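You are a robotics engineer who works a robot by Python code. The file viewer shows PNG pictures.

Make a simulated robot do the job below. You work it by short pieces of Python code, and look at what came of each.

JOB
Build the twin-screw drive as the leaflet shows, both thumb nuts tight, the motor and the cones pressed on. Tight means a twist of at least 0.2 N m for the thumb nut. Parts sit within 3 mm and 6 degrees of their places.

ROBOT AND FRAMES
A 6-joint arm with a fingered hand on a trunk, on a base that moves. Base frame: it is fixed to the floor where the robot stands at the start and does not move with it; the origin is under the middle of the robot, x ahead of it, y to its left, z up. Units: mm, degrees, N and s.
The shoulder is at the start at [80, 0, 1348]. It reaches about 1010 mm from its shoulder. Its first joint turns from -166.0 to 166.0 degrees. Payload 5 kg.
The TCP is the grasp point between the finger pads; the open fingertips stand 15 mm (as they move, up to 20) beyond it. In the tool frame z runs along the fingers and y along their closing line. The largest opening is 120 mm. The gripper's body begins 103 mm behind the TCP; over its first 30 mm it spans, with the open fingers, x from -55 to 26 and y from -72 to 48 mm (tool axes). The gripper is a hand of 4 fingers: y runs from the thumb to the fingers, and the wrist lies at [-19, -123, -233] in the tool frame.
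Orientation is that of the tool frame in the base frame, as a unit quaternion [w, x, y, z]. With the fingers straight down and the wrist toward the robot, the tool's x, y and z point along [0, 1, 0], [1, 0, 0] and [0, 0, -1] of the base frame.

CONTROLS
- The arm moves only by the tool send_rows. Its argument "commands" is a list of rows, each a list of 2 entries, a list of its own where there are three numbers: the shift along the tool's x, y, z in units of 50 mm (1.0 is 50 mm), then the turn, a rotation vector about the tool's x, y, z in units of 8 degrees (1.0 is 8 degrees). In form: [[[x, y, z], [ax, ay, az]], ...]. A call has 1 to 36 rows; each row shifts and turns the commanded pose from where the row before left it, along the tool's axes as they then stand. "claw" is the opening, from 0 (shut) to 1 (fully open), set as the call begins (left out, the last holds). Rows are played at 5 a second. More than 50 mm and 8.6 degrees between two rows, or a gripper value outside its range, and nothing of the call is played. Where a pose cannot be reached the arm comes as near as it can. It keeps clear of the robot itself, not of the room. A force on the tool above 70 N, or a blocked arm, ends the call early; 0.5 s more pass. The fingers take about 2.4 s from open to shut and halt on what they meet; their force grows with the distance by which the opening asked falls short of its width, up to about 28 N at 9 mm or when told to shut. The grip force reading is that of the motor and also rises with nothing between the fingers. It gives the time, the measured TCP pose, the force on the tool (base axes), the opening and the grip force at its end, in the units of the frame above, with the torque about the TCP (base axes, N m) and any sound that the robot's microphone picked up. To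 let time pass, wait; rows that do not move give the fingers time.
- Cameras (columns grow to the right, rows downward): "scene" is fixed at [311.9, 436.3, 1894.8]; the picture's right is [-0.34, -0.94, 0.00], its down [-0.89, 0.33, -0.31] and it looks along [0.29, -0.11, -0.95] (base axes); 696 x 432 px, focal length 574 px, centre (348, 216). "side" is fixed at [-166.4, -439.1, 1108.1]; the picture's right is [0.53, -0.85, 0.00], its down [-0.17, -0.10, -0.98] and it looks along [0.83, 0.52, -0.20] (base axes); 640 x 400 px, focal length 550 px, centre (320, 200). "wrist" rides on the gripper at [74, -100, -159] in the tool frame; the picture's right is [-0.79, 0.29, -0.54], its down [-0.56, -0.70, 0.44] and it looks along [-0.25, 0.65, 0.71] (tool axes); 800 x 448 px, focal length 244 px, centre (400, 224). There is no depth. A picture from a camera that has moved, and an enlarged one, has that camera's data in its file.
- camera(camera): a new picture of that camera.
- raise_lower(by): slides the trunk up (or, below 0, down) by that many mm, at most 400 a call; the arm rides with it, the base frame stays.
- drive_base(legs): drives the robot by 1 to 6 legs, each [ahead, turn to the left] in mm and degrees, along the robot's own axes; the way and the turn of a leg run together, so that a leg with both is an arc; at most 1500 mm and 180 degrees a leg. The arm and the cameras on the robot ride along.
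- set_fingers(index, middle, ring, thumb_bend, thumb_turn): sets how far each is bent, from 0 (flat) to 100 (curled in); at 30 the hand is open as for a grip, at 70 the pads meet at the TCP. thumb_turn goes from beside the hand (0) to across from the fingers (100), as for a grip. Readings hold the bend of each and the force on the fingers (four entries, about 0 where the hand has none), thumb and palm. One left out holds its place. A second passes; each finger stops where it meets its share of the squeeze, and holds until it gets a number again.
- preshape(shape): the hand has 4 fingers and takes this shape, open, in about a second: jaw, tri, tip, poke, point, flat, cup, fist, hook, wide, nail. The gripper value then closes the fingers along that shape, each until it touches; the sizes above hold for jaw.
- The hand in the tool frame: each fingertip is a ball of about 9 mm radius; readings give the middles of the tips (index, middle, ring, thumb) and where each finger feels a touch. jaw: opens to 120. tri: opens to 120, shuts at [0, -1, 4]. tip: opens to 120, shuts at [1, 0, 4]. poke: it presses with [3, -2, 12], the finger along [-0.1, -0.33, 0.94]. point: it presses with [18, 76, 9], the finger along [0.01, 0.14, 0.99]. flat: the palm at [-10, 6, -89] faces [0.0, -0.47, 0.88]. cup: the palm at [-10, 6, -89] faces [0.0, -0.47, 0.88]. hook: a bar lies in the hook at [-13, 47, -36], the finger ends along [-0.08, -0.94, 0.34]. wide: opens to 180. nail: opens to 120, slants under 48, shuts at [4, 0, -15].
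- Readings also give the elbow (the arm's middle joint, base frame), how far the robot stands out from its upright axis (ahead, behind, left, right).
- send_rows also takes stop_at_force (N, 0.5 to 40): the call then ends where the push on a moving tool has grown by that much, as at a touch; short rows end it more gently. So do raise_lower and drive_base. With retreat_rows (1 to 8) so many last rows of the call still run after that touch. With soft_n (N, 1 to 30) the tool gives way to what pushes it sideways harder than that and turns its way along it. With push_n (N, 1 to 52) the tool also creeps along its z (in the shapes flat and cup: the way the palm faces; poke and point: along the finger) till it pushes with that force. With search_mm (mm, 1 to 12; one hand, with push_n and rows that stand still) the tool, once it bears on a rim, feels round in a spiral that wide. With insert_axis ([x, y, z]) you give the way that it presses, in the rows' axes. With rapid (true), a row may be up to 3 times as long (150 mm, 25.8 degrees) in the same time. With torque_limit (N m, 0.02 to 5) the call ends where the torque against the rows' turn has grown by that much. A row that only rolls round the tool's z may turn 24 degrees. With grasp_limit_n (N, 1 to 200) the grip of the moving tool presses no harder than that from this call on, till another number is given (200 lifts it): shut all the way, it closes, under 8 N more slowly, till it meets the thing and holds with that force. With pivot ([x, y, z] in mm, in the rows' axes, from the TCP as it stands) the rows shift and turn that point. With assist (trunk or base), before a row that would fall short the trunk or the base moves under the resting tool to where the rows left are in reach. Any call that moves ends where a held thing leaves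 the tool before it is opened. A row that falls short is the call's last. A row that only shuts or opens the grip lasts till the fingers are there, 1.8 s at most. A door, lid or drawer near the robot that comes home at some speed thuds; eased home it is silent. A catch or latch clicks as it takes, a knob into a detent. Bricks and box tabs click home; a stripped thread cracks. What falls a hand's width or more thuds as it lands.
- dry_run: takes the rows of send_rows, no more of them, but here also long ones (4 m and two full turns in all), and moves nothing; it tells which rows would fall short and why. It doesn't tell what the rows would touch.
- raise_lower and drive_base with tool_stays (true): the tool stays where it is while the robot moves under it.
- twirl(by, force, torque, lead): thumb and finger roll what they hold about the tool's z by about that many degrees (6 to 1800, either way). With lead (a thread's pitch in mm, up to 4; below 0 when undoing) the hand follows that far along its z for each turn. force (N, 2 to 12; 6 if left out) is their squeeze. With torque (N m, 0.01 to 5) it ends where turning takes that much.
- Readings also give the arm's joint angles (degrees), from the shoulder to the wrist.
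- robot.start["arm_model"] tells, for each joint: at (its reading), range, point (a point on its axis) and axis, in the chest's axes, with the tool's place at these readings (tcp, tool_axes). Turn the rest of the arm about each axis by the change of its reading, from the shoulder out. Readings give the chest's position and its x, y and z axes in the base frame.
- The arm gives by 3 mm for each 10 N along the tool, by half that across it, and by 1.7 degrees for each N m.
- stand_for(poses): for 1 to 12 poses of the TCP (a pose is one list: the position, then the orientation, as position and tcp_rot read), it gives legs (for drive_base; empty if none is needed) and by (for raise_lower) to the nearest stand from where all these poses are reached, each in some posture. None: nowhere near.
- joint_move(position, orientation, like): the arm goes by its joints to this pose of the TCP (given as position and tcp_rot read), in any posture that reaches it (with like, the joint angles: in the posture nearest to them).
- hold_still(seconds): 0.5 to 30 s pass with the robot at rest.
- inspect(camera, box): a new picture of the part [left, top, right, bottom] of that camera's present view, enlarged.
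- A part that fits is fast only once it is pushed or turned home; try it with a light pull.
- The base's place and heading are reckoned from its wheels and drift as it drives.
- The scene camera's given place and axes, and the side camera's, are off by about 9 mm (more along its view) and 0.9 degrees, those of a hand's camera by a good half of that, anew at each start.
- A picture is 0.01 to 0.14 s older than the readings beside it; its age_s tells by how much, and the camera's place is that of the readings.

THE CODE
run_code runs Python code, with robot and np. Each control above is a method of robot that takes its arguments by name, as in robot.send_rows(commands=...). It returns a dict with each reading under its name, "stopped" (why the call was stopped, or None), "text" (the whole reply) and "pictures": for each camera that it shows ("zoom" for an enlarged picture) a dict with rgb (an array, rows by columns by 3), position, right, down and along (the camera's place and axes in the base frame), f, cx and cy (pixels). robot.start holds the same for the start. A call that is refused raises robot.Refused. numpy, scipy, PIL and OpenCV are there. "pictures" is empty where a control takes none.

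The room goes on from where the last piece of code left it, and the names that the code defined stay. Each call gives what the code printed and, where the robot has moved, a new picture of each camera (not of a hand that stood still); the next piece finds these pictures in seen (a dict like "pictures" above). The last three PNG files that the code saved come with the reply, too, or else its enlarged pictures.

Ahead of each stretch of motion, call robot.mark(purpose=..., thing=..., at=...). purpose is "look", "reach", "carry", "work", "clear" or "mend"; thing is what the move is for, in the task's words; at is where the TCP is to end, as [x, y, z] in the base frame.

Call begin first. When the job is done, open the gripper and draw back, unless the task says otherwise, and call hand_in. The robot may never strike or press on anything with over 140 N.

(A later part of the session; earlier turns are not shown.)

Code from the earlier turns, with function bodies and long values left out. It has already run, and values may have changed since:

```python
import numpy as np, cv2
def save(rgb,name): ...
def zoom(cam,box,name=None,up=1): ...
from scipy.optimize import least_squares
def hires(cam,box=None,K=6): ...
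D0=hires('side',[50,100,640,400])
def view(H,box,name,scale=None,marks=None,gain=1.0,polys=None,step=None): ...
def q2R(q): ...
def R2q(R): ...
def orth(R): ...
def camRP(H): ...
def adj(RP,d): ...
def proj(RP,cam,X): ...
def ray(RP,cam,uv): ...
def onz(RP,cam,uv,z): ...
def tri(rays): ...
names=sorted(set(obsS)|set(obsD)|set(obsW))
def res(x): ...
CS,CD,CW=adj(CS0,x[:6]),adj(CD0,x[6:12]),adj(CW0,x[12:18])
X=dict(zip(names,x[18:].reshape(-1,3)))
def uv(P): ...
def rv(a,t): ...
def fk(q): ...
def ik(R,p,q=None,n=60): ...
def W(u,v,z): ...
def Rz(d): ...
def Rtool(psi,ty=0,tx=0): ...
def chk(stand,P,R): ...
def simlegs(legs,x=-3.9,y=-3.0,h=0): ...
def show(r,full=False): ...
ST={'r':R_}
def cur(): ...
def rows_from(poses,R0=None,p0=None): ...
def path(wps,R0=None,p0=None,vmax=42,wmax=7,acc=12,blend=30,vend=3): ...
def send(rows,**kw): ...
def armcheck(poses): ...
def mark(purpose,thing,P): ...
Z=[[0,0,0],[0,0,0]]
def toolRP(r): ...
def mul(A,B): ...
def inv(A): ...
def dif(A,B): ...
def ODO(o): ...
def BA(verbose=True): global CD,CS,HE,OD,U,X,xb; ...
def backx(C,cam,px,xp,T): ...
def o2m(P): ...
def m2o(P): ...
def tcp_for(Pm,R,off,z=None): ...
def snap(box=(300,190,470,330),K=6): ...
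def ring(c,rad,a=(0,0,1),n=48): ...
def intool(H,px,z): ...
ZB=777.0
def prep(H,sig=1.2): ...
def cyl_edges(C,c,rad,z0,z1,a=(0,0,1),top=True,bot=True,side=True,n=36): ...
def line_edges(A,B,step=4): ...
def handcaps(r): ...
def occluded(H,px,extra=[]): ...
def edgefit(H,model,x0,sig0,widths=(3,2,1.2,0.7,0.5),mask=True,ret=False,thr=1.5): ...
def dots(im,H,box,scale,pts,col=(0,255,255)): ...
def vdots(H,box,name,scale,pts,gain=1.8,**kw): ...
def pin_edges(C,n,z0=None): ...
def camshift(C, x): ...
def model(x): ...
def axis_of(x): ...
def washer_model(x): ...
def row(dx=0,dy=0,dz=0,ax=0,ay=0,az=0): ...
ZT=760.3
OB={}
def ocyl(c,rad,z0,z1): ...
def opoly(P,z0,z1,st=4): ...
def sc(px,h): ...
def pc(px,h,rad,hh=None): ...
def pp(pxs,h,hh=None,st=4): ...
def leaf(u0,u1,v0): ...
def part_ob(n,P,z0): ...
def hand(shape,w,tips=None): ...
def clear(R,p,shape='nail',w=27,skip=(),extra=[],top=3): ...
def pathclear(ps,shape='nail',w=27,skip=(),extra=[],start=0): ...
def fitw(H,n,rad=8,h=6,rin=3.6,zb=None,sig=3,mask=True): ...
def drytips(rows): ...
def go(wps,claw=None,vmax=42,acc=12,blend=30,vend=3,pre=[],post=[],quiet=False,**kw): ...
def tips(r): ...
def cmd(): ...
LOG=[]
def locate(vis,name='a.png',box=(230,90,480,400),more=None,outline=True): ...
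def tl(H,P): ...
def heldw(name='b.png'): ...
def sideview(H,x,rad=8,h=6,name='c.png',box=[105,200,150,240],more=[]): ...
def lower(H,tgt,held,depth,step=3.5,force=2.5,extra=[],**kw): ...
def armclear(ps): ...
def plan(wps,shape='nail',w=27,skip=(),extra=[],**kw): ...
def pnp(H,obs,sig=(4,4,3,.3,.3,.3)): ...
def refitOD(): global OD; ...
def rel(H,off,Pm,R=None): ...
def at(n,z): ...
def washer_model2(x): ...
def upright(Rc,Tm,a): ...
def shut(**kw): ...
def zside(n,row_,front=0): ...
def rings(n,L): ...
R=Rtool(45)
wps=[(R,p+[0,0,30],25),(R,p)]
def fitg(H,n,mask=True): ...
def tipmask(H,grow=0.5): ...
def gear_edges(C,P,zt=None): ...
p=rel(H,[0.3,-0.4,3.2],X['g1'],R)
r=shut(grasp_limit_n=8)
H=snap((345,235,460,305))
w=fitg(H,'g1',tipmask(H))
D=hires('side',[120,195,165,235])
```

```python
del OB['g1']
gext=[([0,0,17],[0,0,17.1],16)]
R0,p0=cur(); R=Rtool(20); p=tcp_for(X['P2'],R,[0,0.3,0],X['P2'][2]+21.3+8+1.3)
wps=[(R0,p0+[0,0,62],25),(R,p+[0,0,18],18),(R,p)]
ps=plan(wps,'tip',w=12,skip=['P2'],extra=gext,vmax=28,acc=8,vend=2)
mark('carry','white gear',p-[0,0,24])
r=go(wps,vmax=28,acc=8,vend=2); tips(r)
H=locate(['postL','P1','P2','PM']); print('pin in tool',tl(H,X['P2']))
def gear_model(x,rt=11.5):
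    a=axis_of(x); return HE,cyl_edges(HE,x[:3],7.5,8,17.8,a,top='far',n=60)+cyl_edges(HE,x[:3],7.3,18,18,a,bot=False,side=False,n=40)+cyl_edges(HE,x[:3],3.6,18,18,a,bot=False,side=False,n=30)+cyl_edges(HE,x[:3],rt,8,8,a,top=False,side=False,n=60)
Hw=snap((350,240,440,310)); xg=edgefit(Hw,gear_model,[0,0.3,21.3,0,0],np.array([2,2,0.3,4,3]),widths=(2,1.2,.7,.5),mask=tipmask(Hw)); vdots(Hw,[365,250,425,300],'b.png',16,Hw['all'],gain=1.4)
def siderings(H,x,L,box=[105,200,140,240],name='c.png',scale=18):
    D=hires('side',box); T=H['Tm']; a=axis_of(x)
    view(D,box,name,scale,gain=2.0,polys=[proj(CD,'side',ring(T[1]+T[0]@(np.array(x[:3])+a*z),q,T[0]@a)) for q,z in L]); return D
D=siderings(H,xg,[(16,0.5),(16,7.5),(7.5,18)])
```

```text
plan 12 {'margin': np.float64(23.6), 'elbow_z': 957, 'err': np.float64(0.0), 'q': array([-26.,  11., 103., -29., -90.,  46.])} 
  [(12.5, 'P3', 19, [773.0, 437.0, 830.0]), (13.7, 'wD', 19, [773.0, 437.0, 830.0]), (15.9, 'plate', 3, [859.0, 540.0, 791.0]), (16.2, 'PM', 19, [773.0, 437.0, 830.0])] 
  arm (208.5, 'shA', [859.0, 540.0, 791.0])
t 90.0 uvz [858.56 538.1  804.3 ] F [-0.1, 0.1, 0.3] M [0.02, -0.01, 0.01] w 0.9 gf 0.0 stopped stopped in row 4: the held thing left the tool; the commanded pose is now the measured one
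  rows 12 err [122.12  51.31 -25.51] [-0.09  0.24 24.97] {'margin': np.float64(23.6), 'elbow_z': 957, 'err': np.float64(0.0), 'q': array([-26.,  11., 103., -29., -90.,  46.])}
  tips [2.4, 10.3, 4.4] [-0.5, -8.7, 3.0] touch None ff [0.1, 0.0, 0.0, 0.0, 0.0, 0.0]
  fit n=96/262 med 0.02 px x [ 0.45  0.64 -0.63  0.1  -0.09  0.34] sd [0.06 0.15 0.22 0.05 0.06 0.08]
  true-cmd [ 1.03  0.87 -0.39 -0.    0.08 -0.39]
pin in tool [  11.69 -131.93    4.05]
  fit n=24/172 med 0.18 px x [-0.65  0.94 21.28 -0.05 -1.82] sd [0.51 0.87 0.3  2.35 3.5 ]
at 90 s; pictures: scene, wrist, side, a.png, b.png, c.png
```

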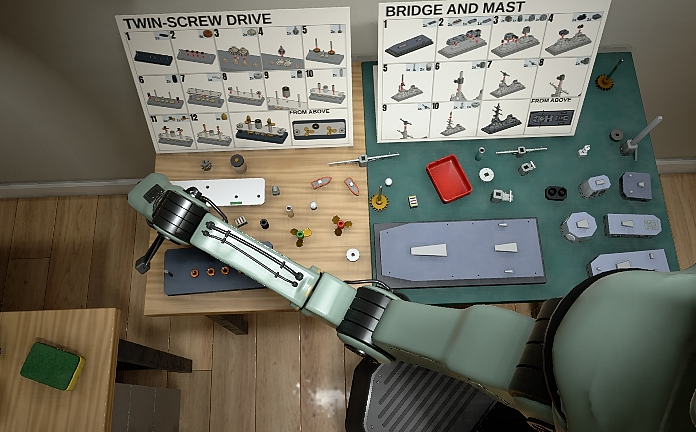

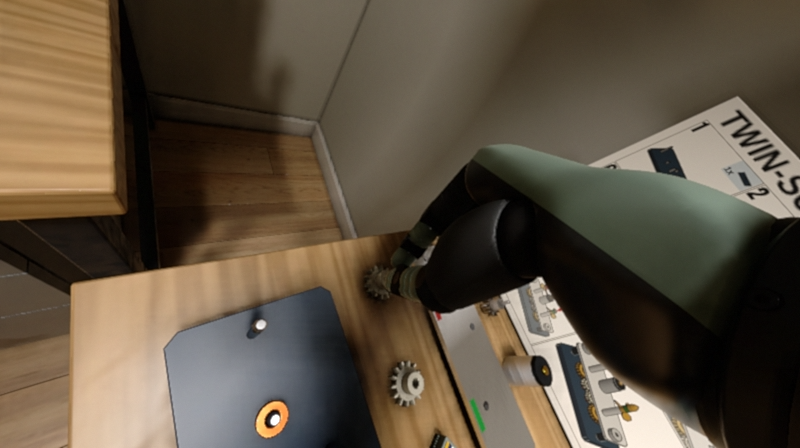

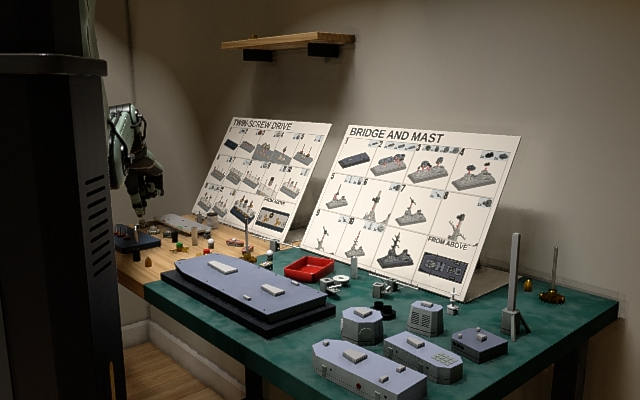

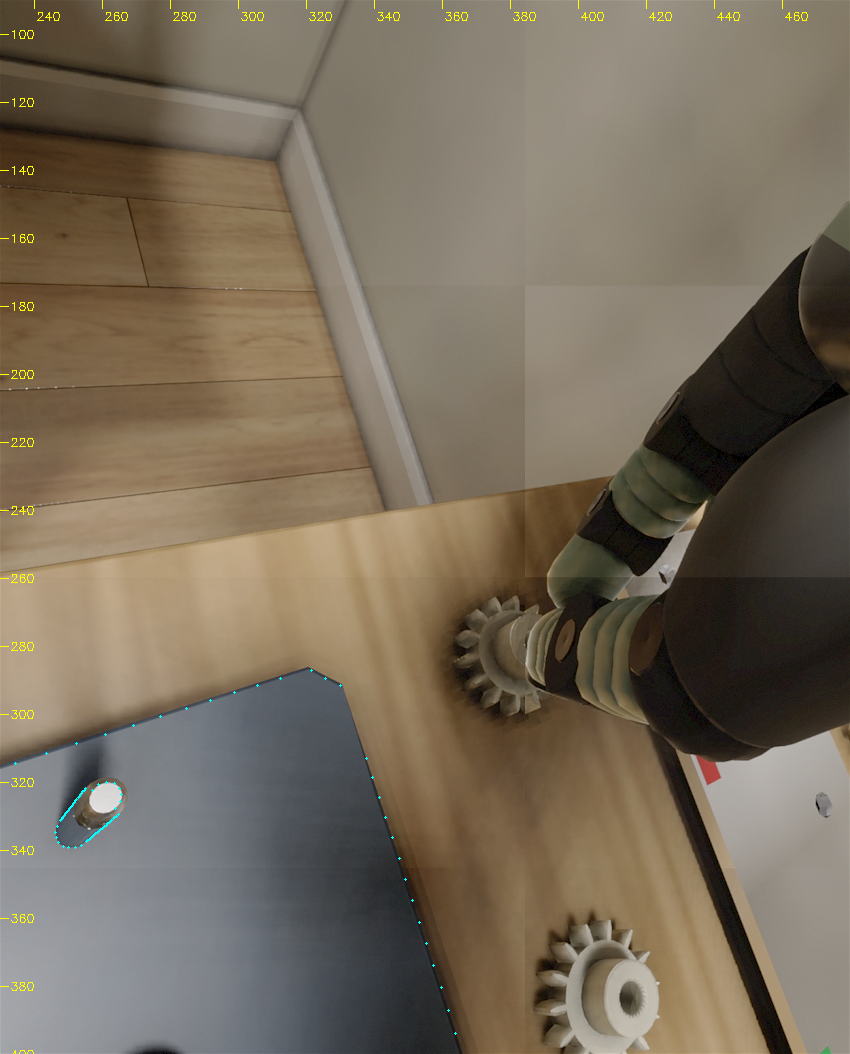

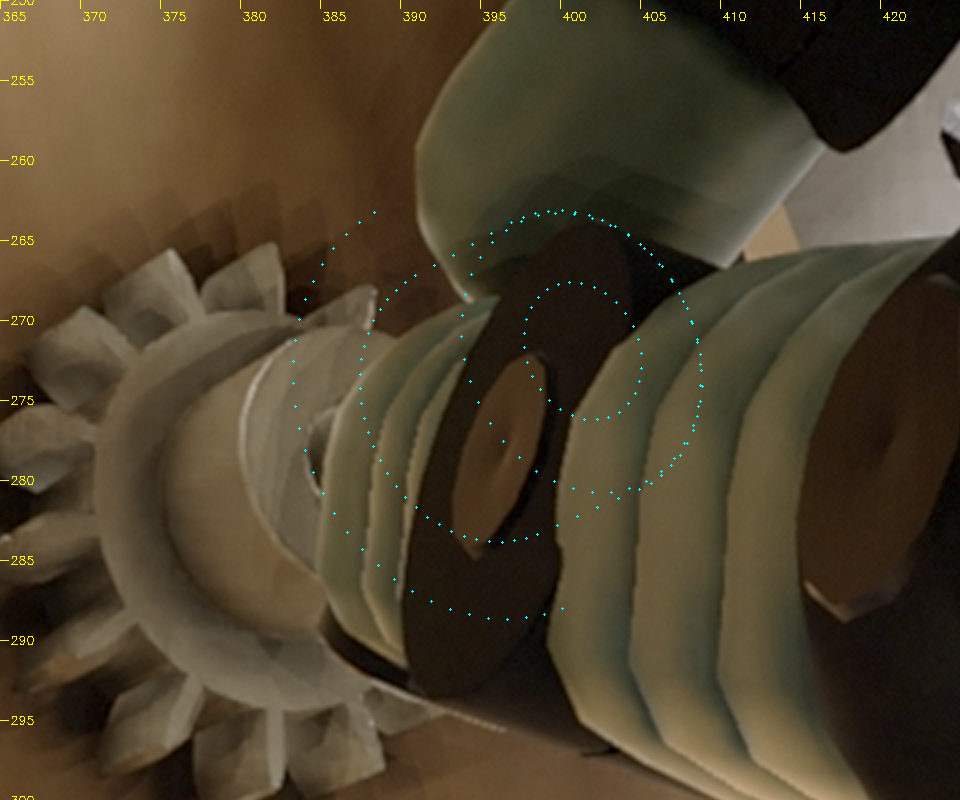

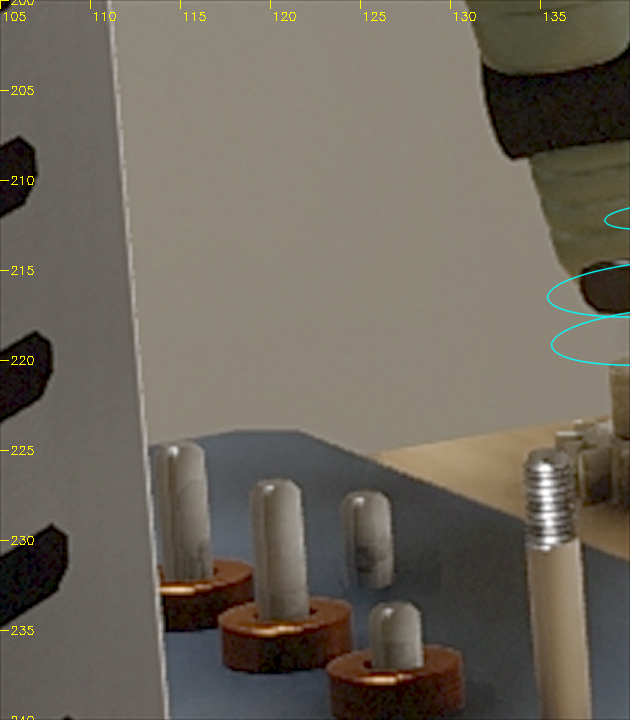

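```python
LOG.pop(); R0,p0=cur(); print(clear(R0,p0,'tip',120),clear(R0,p0,'tip',70))
mark('mend','white gear',p0-[0,0,36])
r=robot.preshape(shape='nail'); ST['r']=r; show(r)
H=locate(['postL','P1'],box=(150,230,450,448),more=lambda C:gear_edges(C,X['g2']),name=None)
def fitg2(H,n,mask=True):
    def model(x):
        c=[X[n][0]+x[0],X[n][1]+x[1],X[n][2]-18]; C=H['C2']; return C,cyl_edges(C,c,7.5,8,17.8,top='far',n=60)+cyl_edges(C,c,7.3,18,18,bot=False,side=False,n=40)+cyl_edges(C,c,3.5,18,18,bot=False,side=False,n=30)
    x=edgefit(H,model,[0,0],np.array([3,3]),mask=mask,widths=(3,2,1.2,.7,.5)); return X[n]+[x[0],x[1],0]
g=fitg2(H,'g1'); print(tl(H,g)); vdots(H,[345,240,435,310],'a.png',10,H['all'],gain=1.4)
```

```text
[(13.8, 'base', 0), (27.7, 'plate', 3), (32.4, 'PM', 0)] [(17.8, 'plate', 3), (19.7, 'base', 0), (41.3, 'g2', 0)]
t 90.9 uvz [858.03 537.74 803.9 ] F [0.9, 1.1, 0.8] M [0.02, -0.02, -0.01] w 113.1 gf 0.1 stopped None
  fit n=158/280 med 0.10 px x [ 0.66 -0.06 -1.18 -0.07 -0.51 -0.09] sd [0.03 0.04 0.11 0.05 0.06 0.02]
  true-cmd [ 0.28  1.11  0.67 -0.38 -0.28  0.04]
  fit n=139/142 med 0.09 px x [ 0.95 -0.25] sd [0.03 0.02]
[ 0.43  0.66 23.27]
at 92 s; pictures: scene, wrist, side, a.png
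```

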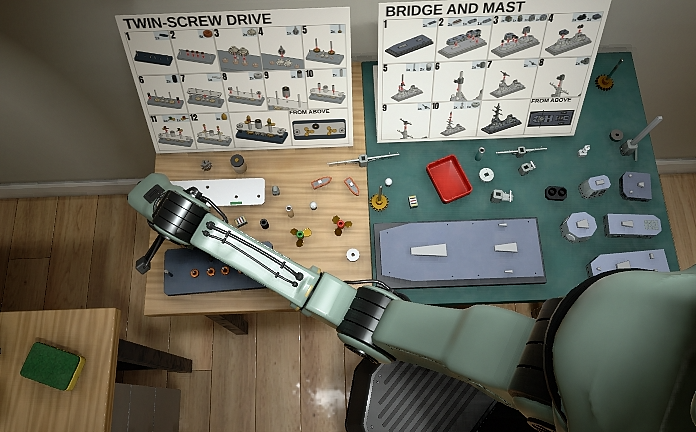

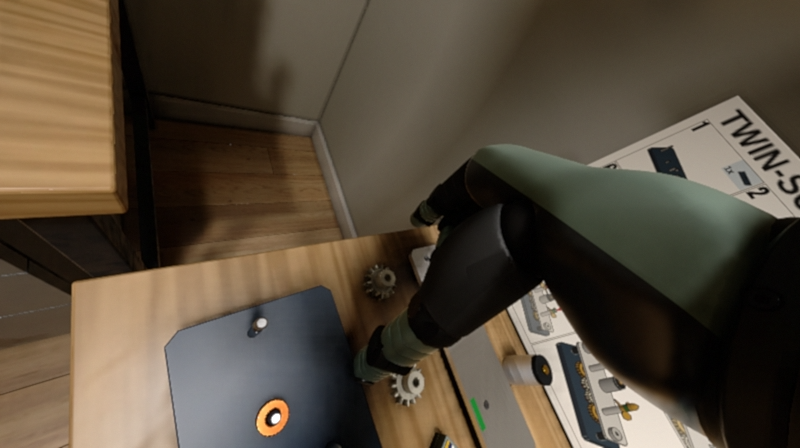

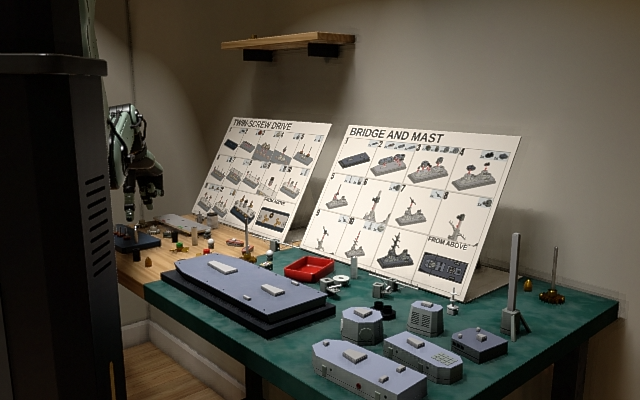

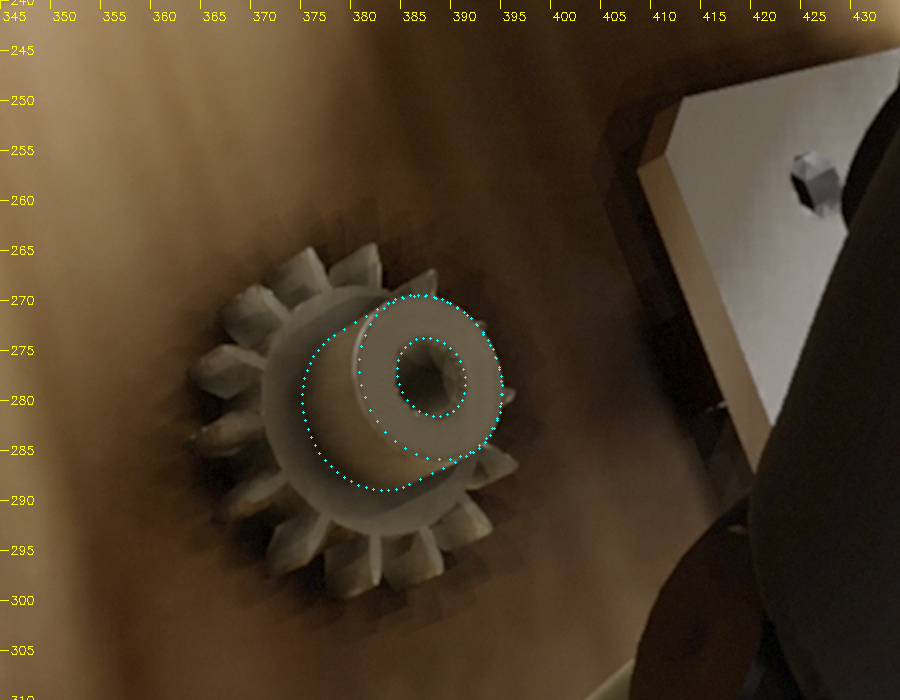

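```python
X['g1']=g
for psi in (45,55,65,75):
    R=Rtool(psi); print(psi,clear(R,rel(H,[2.9,-2.2,-12],g,R),'nail',26,top=4))
R=Rtool(62); p=rel(H,[2.9,-2.2,-12],g,R)
r=go([(R,p+[0,0,30])],vmax=16,acc=10,vend=6,claw=26/120,post=[Z]); tips(r)
r=go([(R,p)],vmax=10,acc=7,vend=2)
H=snap((345,235,460,305)); w=fitg(H,'g1',tipmask(H)); print(w); vdots(H,[365,235,445,305],'a.png',11,H['all'],gain=1.4,marks=[proj(HE,'wrist',[2.9,-2.2,-12])])
D=hires('side',[120,195,165,235]); view(D,[120,200,165,235],'b.png',20,gain=1.8);
```

```text
45 [(9.0, 'plate', 3), (11.8, 'base', 1), (33.8, 'g2', 1), (54.7, 'PM', 1)]
55 [(13.8, 'plate', 3), (16.4, 'base', 1), (28.0, 'g2', 1), (55.4, 'PM', 1)]
65 [(18.5, 'plate', 3), (22.1, 'base', 1), (23.4, 'g2', 1), (58.1, 'PM', 1)]
75 [(20.3, 'plate', 11), (20.5, 'g2', 1), (28.5, 'base', 1), (62.5, 'PM', 1)]
t 95.8 uvz [857.25 542.6  797.  ] F [-0.1, 0.4, -0.4] M [-0.03, 0.0, 0.0] w 46.2 gf 0.1 stopped None
  rows 5 err [ 0.59 -0.89 -0.61] [ 0.09  0.21 -0.04] {'margin': np.float64(47.4), 'elbow_z': 990, 'err': np.float64(0.0), 'q': array([ -9.,  24.,  79.,   4., -66.,  -6.])}
  tips [3.3, 29.7, -15.1] [2.0, -30.8, -17.2] touch None ff [0.0, 0.1, 0.0, 0.0, 0.0, 0.0]
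t 97.3 uvz [856.91 540.19 765.7 ] F [-0.9, 0.9, 0.7] M [0.02, -0.01, -0.01] w 26.9 gf 0.0 stopped None
  rows 5 err [-1.81 -0.49 -1.91] [ 0.09  0.21 -0.04] {'margin': np.float64(50.0), 'elbow_z': 992, 'err': np.float64(0.0), 'q': array([ -9.,  24.,  74.,   4., -61.,  -7.])}
  fit n=126/142 med 0.09 px x [-0.68 -1.24] sd [0.03 0.03]
[  2.27  -0.22 -13.14]
at 97 s; pictures: scene, wrist, side, a.png, b.png
```

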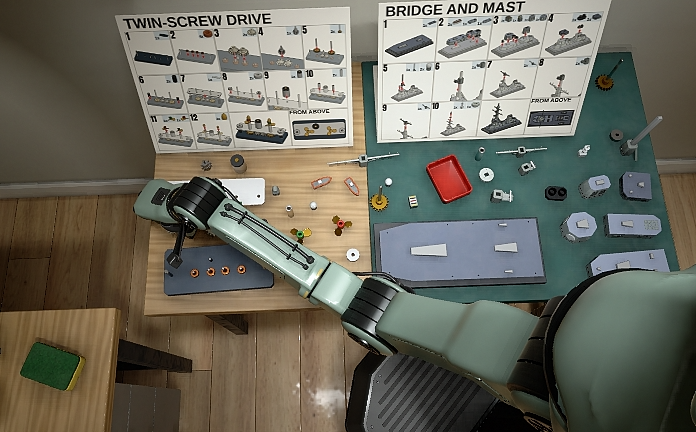

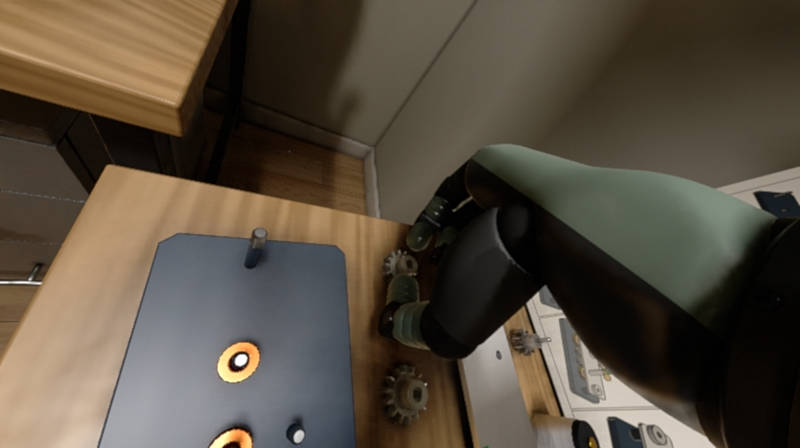

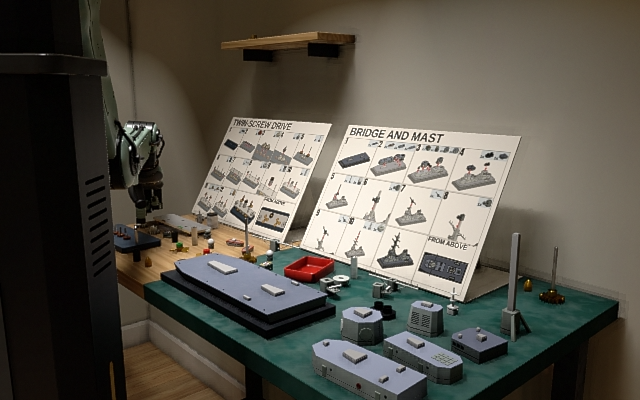

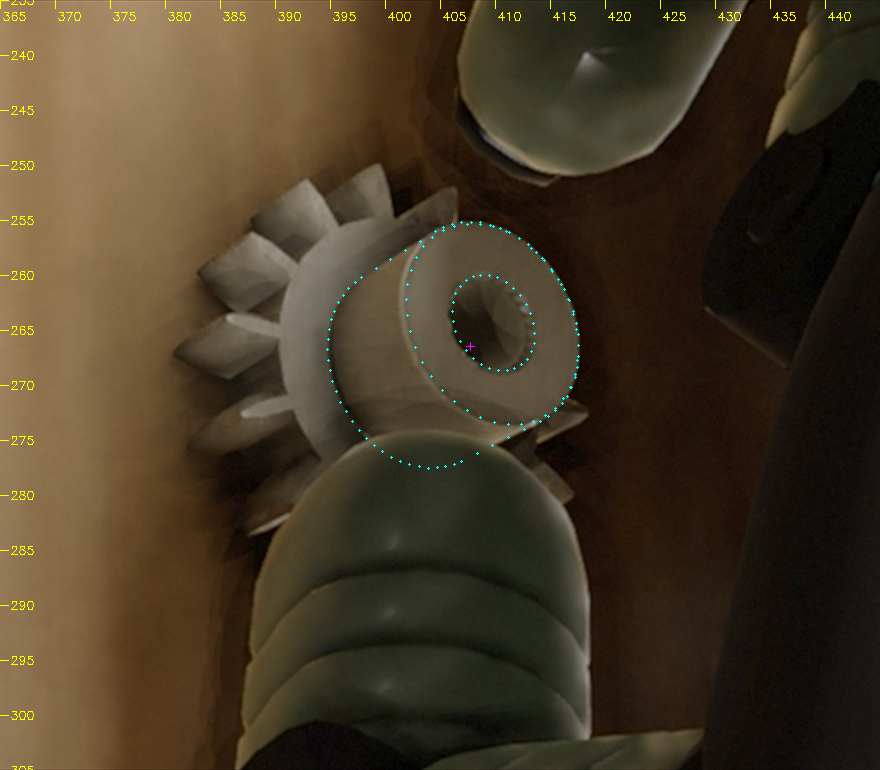

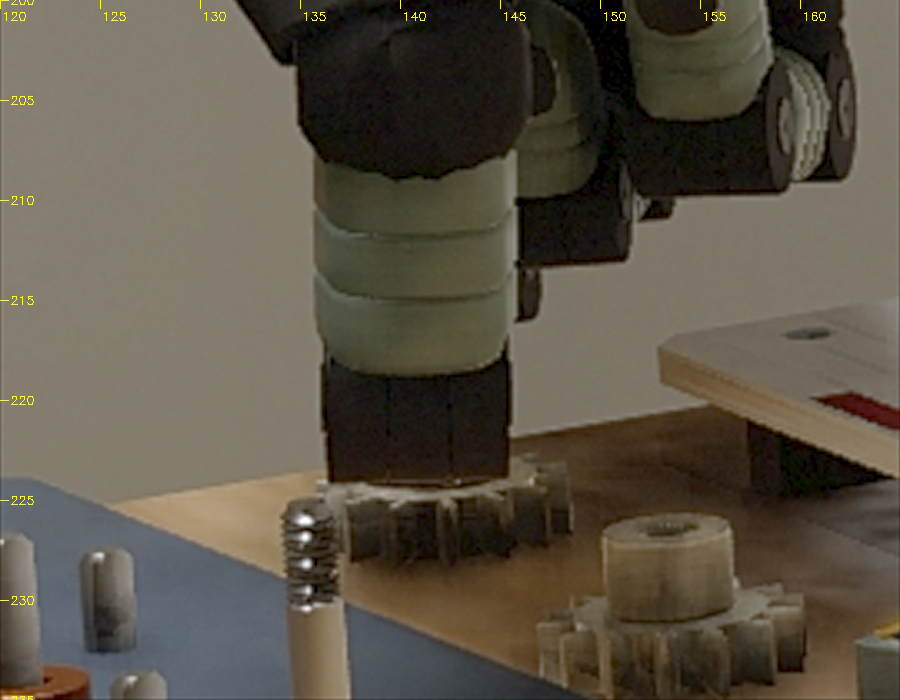

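```python
r=shut(grasp_limit_n=7)
gext=[([3,-2.5,2],[3,-2.5,2.1],16)]
R0,p0=cur(); R=Rtool(25); p=tcp_for(X['P2'],R,[3,-2.8,0],X['P2'][2]+7+8+1.3)
wps=[(R0,p0+[0,0,66],25),(R,p+[0,0,18],18),(R,p)]
ps=plan(wps,'nail',w=12,skip=['P2'],extra=gext,vmax=28,acc=7,vend=2)
mark('carry','white gear',p-[0,0,24])
r=go(wps,vmax=28,acc=7,vend=2); tips(r)
if not r['stopped']:
    H=locate(['postL','P1','P2','PM']); print('pin in tool',tl(H,X['P2']))
    Hw=snap((350,240,440,310)); xg=edgefit(Hw,gear_model,[3,-2.8,7,0,0],np.array([2,2,0.5,4,3]),widths=(2,1.2,.7,.5),mask=tipmask(Hw)); vdots(Hw,[370,245,430,295],'b.png',16,Hw['all'],gain=1.4)
    D=siderings(H,xg,[(16,0.5),(16,7.5),(7.5,18)])
```

```text
t 99.4 uvz [857.08 541.39 767.6 ] F [-0.1, 0.5, 0.8] M [-0.02, 0.0, 0.01] w 6.5 gf 3.1 stopped None
  tips [5.6, 10.6, -13.6] [3.5, -17.2, -16.5] touch [[2.7, 4.4, -8.3], -, -, [-0.6, -10.1, -8.1]] ff [3.7, 0.0, 0.1, 0.0, 3.8, 0.0]
plan 13 {'margin': np.float64(28.0), 'elbow_z': 954, 'err': np.float64(0.0), 'q': array([-24.,  10., 103., -26., -86.,  42.])} 
  [(13.0, 'P3', 19, [772.0, 441.0, 816.0]), (14.4, 'wD', 19, [772.0, 441.0, 816.0]), (16.4, 'PM', 19, [772.0, 441.0, 816.0]), (20.5, 'base', 19, [772.0, 441.0, 816.0])] 
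  arm (185.0, 'shA', [857.0, 541.0, 774.0])
t 102.4 uvz [771.9  441.06 815.4 ] F [0.3, -0.3, 0.0] M [0.02, 0.0, 0.01] w 6.3 gf 3.7 stopped None
  rows 13 err [ 0.15  0.2  -0.11] [ 0.    0.   -0.07] {'margin': np.float64(28.0), 'elbow_z': 954, 'err': np.float64(0.0), 'q': array([-24.,  10., 103., -26., -86.,  42.])}
  tips [5.6, 10.6, -13.6] [3.5, -17.2, -16.5] touch [[3.4, 3.5, -7.5], -, -, [0.8, -9.4, -7.2]] ff [3.2, 0.1, 0.1, 0.0, 3.4, 0.1]
  fit n=190/262 med 0.10 px x [-0.44  0.41 -0.07 -0.54 -0.45  0.4 ] sd [0.05 0.04 0.07 0.04 0.07 0.04]
  true-cmd [ 0.76 -0.67  0.7  -0.42 -0.58 -0.24]
pin in tool [ 2.36 -2.21 15.03]
  fit n=63/172 med 0.13 px x [ 3.08 -0.74  7.39 -6.2  -7.16] sd [0.33 0.57 0.62 0.46 1.01]
at 102 s; pictures: scene, wrist, side, a.png, b.png, c.png
```

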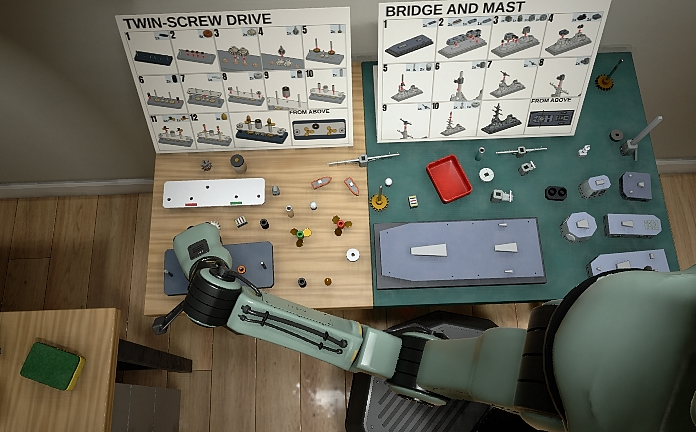

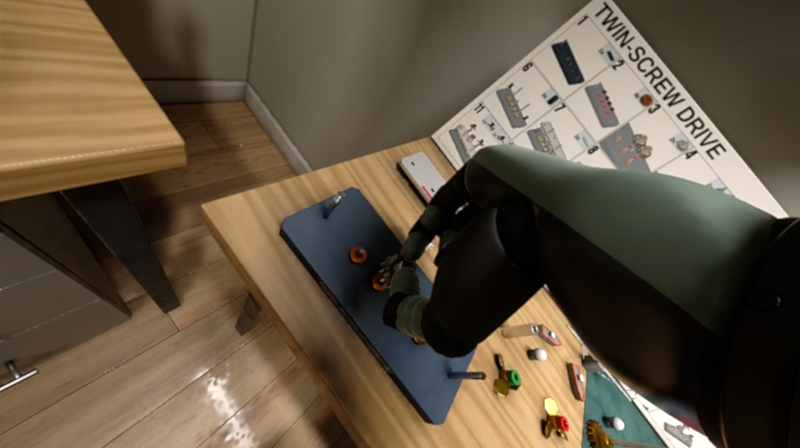

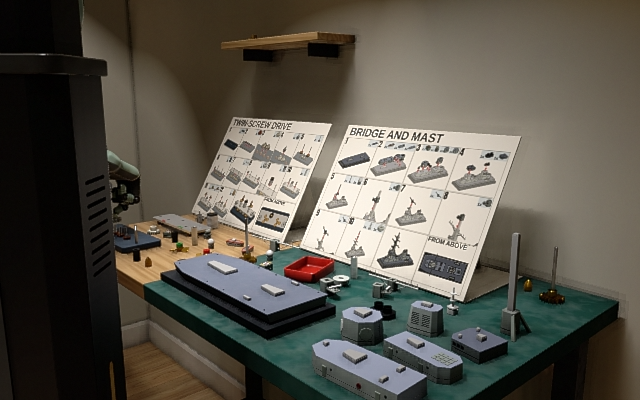

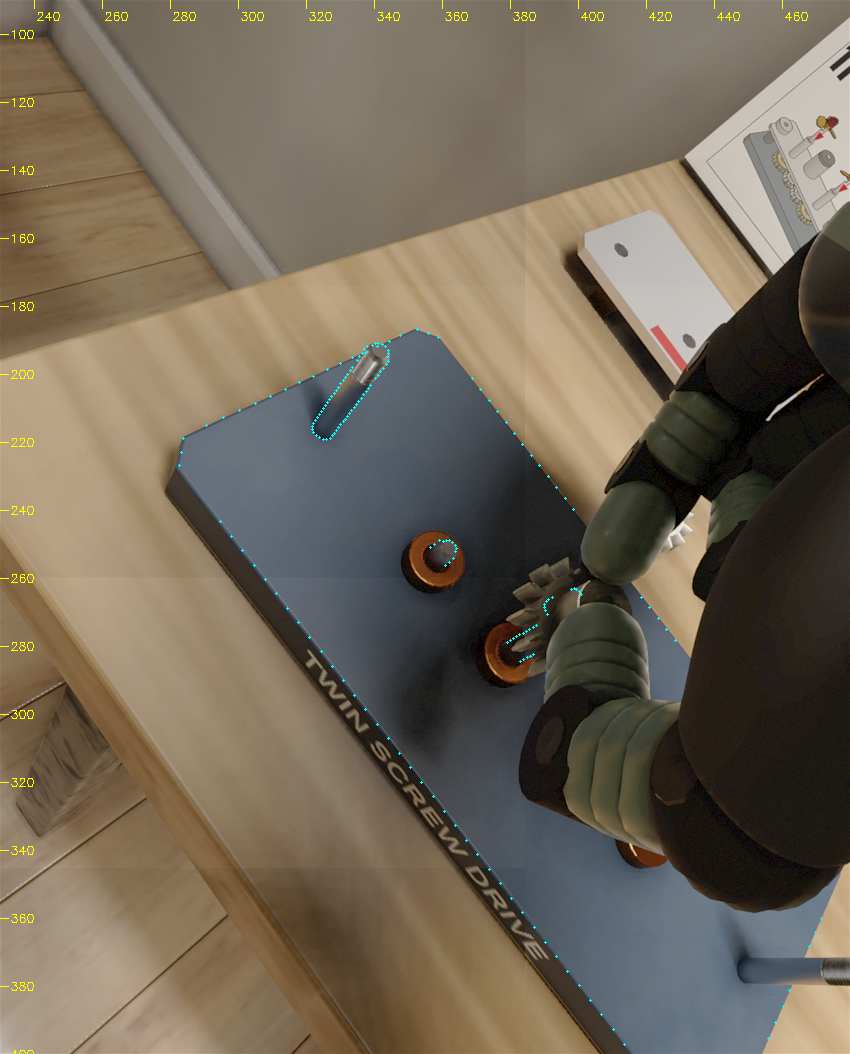

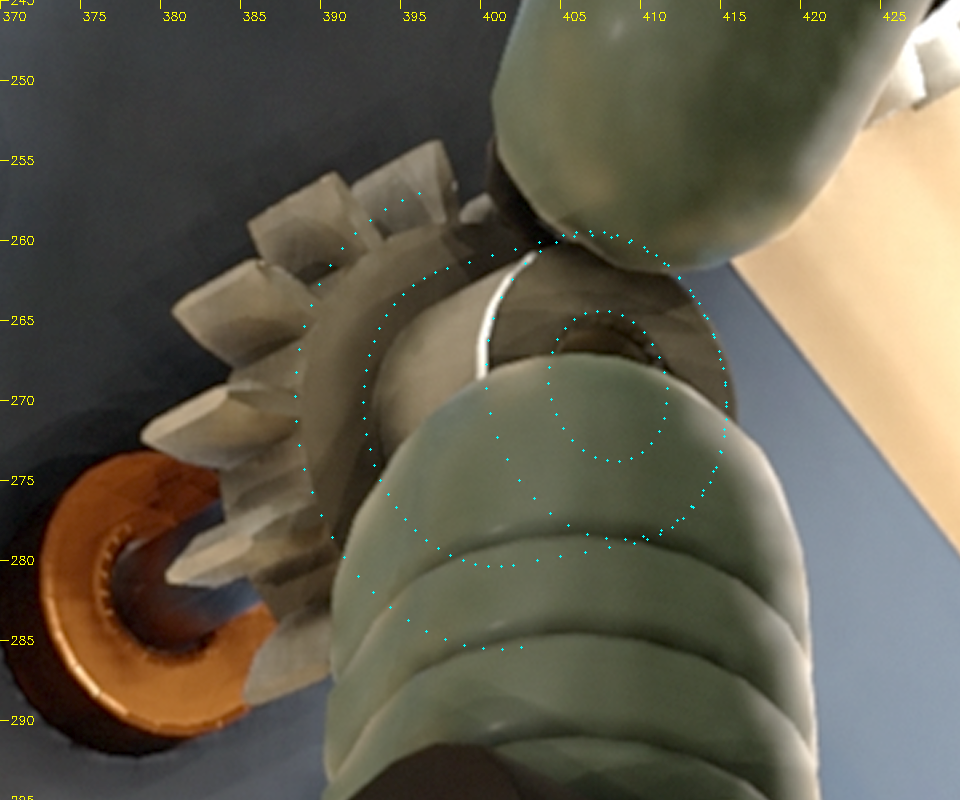

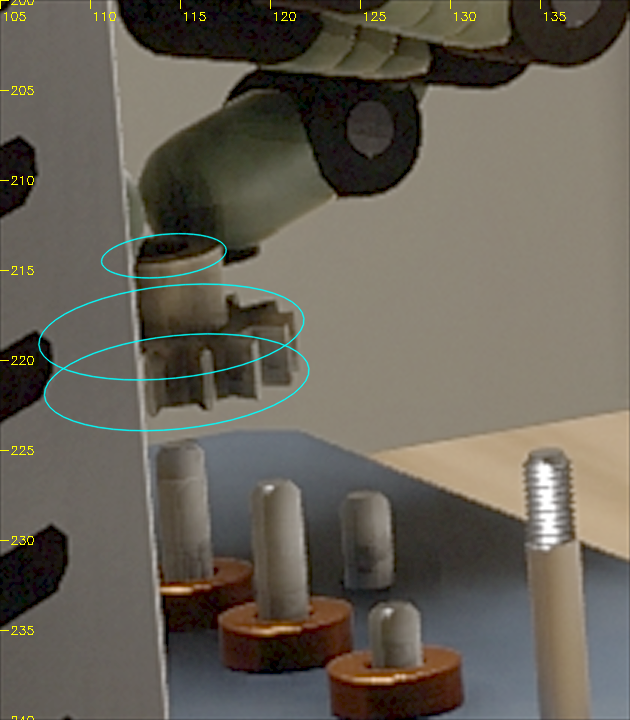

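```python
def ringfit(H,pts,x0,sig0):
    """pts: (cam, radius, height on the part, [pixels], sigma)"""
    def res(x):
        a=axis_of(x); r=[(x-x0)/sig0]
        for cam,q,z,L,s in pts:
            P=ring(x[:3]+a*z,max(q,1e-3),a,n=360)
            u=proj(HE,'wrist',P) if cam=='wrist' else proj(CD if cam=='side' else CS,cam,H['Tm'][1]+P@H['Tm'][0].T)
            for p in L:
                if q==0: r.append((u[0]-p)/s); continue
                d=u-np.array(p); i=np.linalg.norm(d[:-1],axis=1).argmin(); t=u[i+1]-u[i]; t/=np.linalg.norm(t); r.append([(d[i,0]*t[1]-d[i,1]*t[0])/s])
        return np.concatenate(r)
    x0=np.array(x0,float); s=least_squares(res,x0,loss='soft_l1',diff_step=None,x_scale=1.0); print('  x',s.x,'sd',np.sqrt(np.diag(np.linalg.inv(s.jac.T@s.jac))),'res',s.fun[5:].round(1)); return s.x
xg=ringfit(H,[('wrist',7.35,17.9,[(403.25,261.06),(401.06,264.06),(400.25,268.1),(415,266.6),(416,270.6)],.2),('wrist',3.7,18,[(404.8,266.9),(407.5,264.7),(411.6,267.5)],.3),
 ('wrist',7.5,8,[(393.4,270),(394.7,266.6),(393.75,272.5)],.25),('wrist',11.5,8,[(388.6,269.06),(389.4,265),(391.6,261.6),(394.06,259.9),(388.9,273.75),(390.6,278.4)],.2),
 ('wrist',15.9,0.9,[(378.9,272.3),(380.8,264.5),(380.4,281.2),(385.5,259),(385.3,288.7)],.25),
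 ('side',15.9,0.7,[(116.4,222.8),(113.6,223.05),(119.2,222.1),(121.1,221.4)],.15),('side',7.35,17.9,[(114.4,214.6),(117.4,213.5)],.15),('side',7.5,12,[(117.55,216)],.1)],[3,-2,7,0,0],np.array([3,3,1,8,8]))
def wr(x,L): a=axis_of(x); return [proj(HE,'wrist',ring(np.array(x[:3])+a*z,q,a)) for q,z in L]
GL=[(15.9,0.8),(11.5,8),(7.5,8),(7.35,17.9),(3.7,18)]
view(Hw,[370,245,430,295],'b.png',16,gain=1.4,polys=wr(xg,GL)); D=siderings(H,xg,[(15.9,0.7),(15.9,7.2),(7.4,18)],box=[108,208,128,228],scale=30)
```

```text
x [ 1.77 -3.1   6.83 -1.62 -1.36] sd [0.21 0.29 0.19 0.64 1.16] res [ 0.2 -0.5  0.3  0.7  0.8 -0.7 -0.2  0.3 -1.  -1.5 -2.3  0.9  1.7  1.3  0.3  0.7 -0.1  1.3  0.1  1.9 -1.1  0.8  0.6  0.3 -0.1  0.2 -0.6  1.3  0.6]
at 102 s; pictures: b.png, c.png
```

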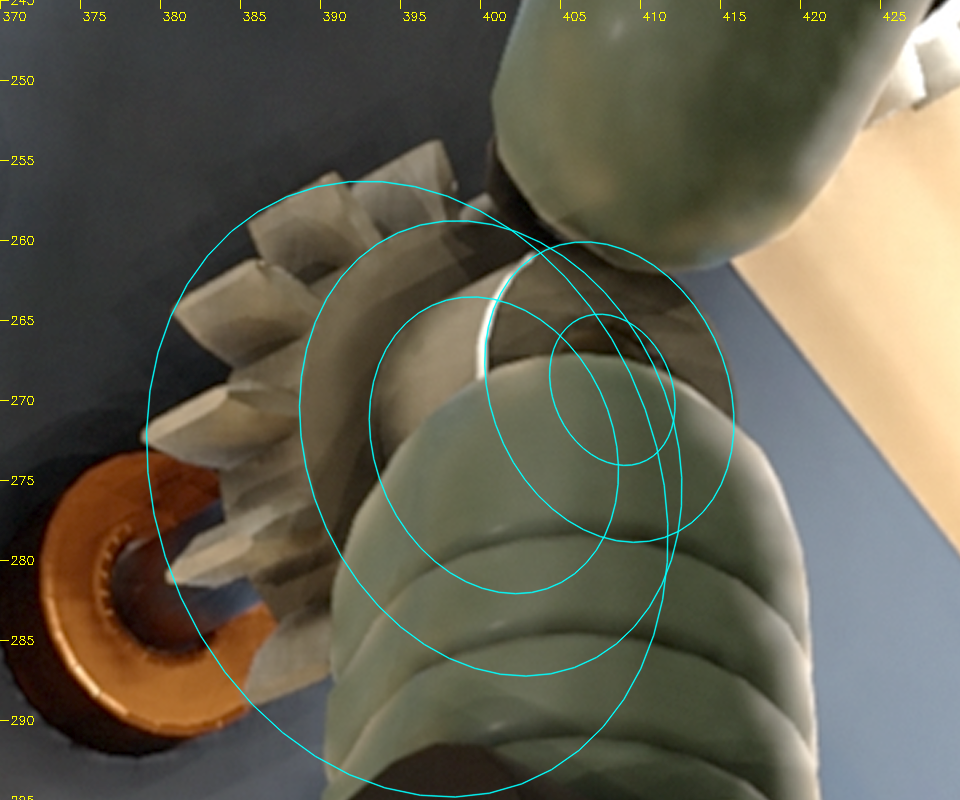

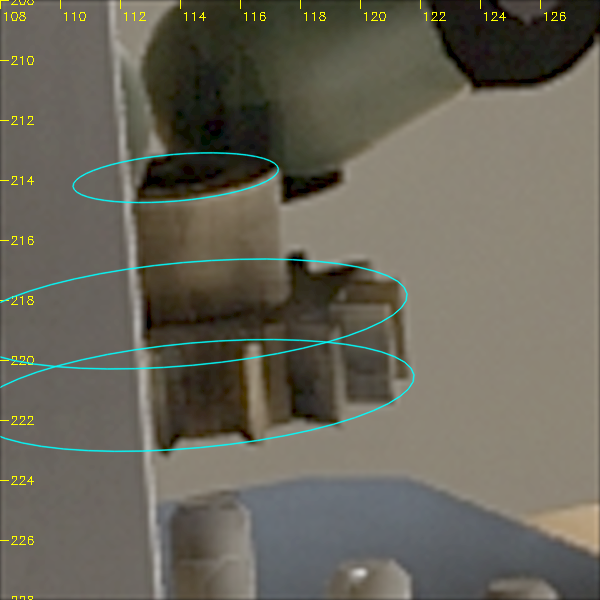

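```python
r=lower(H,X['P2'],xg[:3],16.5,step=3,force=3)
D=hires('side',[105,205,140,240]); view(D,[108,212,135,240],'b.png',22,gain=2.0);
```

```text
lateral [0.5  0.95 0.  ] gap 8.2 rows 10
t 104.9 uvz [772.78 441.21 791.2 ] F [1.5, 2.2, 1.0] M [-0.01, -0.01, -0.01] w 6.2 gf 4.7 stopped None
  tips [5.6, 10.6, -13.6] [3.5, -17.2, -16.5] touch [[1.7, 5.2, -7.5], -, -, [0.6, -9.6, -6.9]] ff [4.9, 0.0, 0.0, 0.1, 3.0, 0.0]
  went 24.2 of 24.7
at 105 s; pictures: scene, wrist, side, b.png
```

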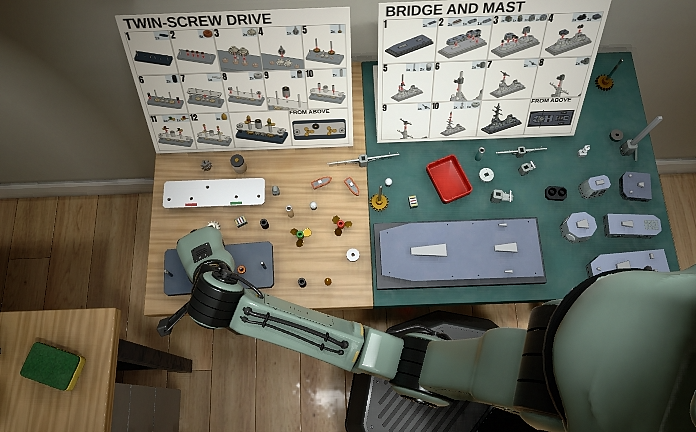

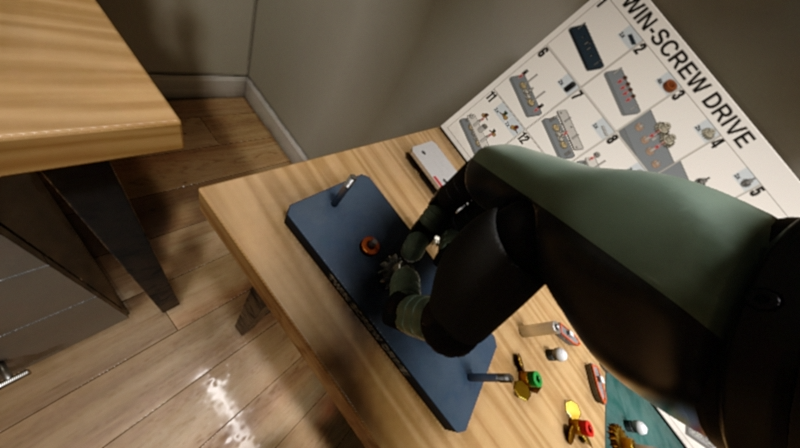

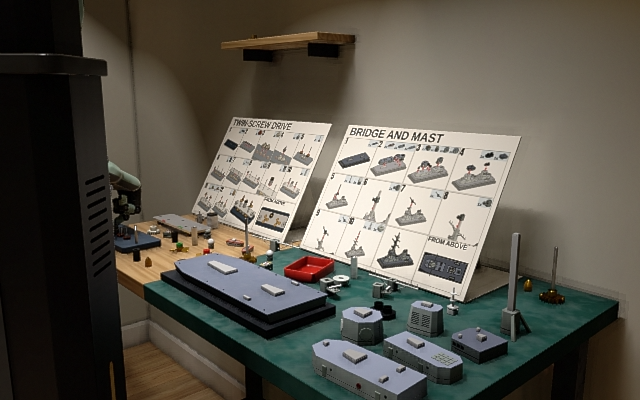

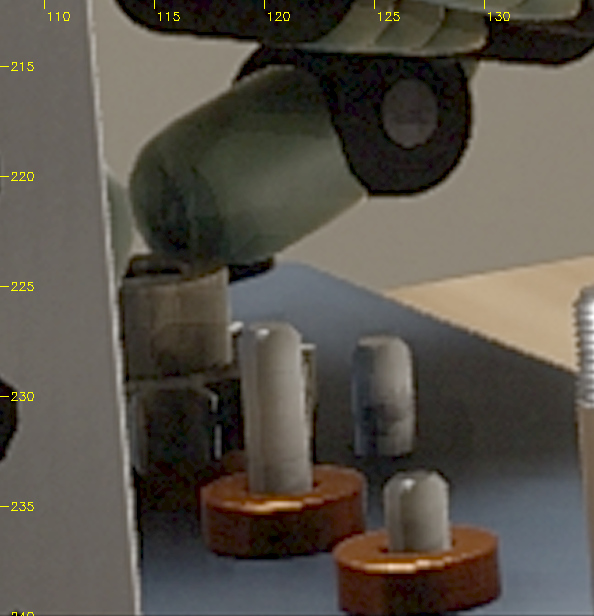

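```python
OB['g1']=part_ob('g1',X['P2'],ZB+6); refitOD()
for psi in (-15,0,15,30,45,55,65,75,90):
    R=Rtool(psi); p=tcp_for(X['g2'],R,[2.9,-2.2,-12]); print(psi,clear(R,p,'nail',26,skip=['g2'],top=4),armcheck([(R,p)])['margin'])
for psi in (0,15,30,45):
    R=Rtool(psi); p=tcp_for(at('P3',ZB+24),R,[2,-3,-11]); print(psi,clear(R,p,'nail',24,skip=['P3','wB'],top=4))
```

```text
OD [-0.91  5.04 -0.08] [[ 0.43  0.04]
 [-0.04  1.49]
 [-0.6  -0.63]
 [ 0.22  0.16]
 [-0.57 -0.16]
 [ 0.58  0.41]
 [ 0.1  -0.43]
 [-0.88 -0.49]
 [ 0.75 -0.4 ]]
-15 [(1.7, 'base', 0), (2.6, 'plate', 4), (15.7, 'PM', 1), (24.1, 'flag2', 11)] 23.2
0 [(1.1, 'base', 0), (2.2, 'plate', 4), (11.4, 'PM', 1), (21.8, 'g1', 1)] 30.7
15 [(1.4, 'base', 0), (2.9, 'plate', 4), (14.3, 'PM', 1), (23.9, 'g1', 1)] 38.1
30 [(1.9, 'base', 1), (5.2, 'plate', 4), (22.7, 'PM', 1), (30.8, 'flag2', 9)] 44.3
45 [(3.8, 'base', 1), (9.9, 'plate', 4), (27.7, 'flag2', 0), (33.6, 'PM', 1)] 48.1
55 [(7.2, 'base', 1), (14.5, 'plate', 4), (22.0, 'flag2', 1), (41.2, 'PM', 1)] 48.8
65 [(12.1, 'base', 1), (15.6, 'flag2', 1), (19.5, 'plate', 11), (48.7, 'PM', 0)] 48.1
75 [(10.0, 'flag2', 1), (18.1, 'base', 1), (19.4, 'plate', 11), (46.6, 'spA', 1)] 46.0
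90 [(5.7, 'flag2', 1), (20.3, 'plate', 11), (28.4, 'base', 1), (43.6, 'spA', 1)] 41.1
0 [(11.8, 'g1', 0), (17.9, 'base', 3), (19.2, 'PM', 3), (20.0, 'P2', 0)]
15 [(10.1, 'g1', 3), (14.3, 'PM', 3), (17.8, 'base', 3), (18.8, 'P2', 3)]
30 [(6.4, 'g1', 3), (10.7, 'PM', 3), (13.2, 'P2', 3), (17.9, 'base', 3)]
45 [(1.9, 'g1', 3), (7.3, 'P2', 3), (9.1, 'PM', 3), (14.5, 'wD', 3)]
at 105 s; pictures: none, as the robot has not moved
```

```python
R0,p0=cur(); mark('clear','white gear',p0+[0,0,25])
r=send([Z],claw=25/120); show(r)
R=Rtool(62); p=tcp_for(X['g2'],R,[2.7,-2.2,-12])+[0,0,1.2]
wps=[(R0,p0+[0,0,34],15),(R,p+[0,0,52],22),(R,p)]
ps=plan(wps,'nail',w=26,skip=['g2','g1','P2'],vmax=30,acc=9,vend=2)
mark('reach','white gear',p)
r=go(wps,vmax=30,acc=9,vend=2)
H=snap((345,235,460,305)); w=fitg(H,'g2',tipmask(H)); print(w); vdots(H,[365,235,445,305],'a.png',9,H['all'],gain=1.4,marks=[proj(HE,'wrist',[2.7,-2.2,-12])])
S=hires('scene',[190,250,240,285]); view(S,[190,250,240,285],'b.png',14,gain=1.2);
```

```text
t 106.5 uvz [772.56 441.17 790.9 ] F [0.1, -0.5, 0.5] M [0.01, 0.0, 0.04] w 24.5 gf 0.1 stopped None
plan 12 {'margin': np.float64(29.4), 'elbow_z': 953, 'err': np.float64(0.0), 'q': array([ -4.,  13.,  90.,   7., -67., -11.])} 
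  [(11.1, 'base', 1, [777.0, 534.0, 768.0]), (17.1, 'PM', 3, [773.0, 441.0, 799.0]), (18.3, 'flag2', 1, [777.0, 534.0, 768.0]), (18.9, 'plate', 4, [777.0, 534.0, 768.0])] 
  arm (172.2, 'shA', [777.0, 534.0, 768.0])
t 109.3 uvz [775.85 536.34 767.5 ] F [-0.1, 0.3, -0.3] M [-0.01, -0.04, -0.01] w 24.6 gf 0.1 stopped None
  rows 12 err [ 1.67 -1.21 -0.51] [-0.26 -0.02  0.11] {'margin': np.float64(29.4), 'elbow_z': 953, 'err': np.float64(0.0), 'q': array([ -4.,  13.,  90.,   7., -67., -11.])}
  fit n=118/142 med 0.09 px x [ 1.29 -0.93] sd [0.03 0.03]
[  2.47  -1.24 -11.72]
at 109 s; pictures: scene, wrist, side, a.png, b.png
```

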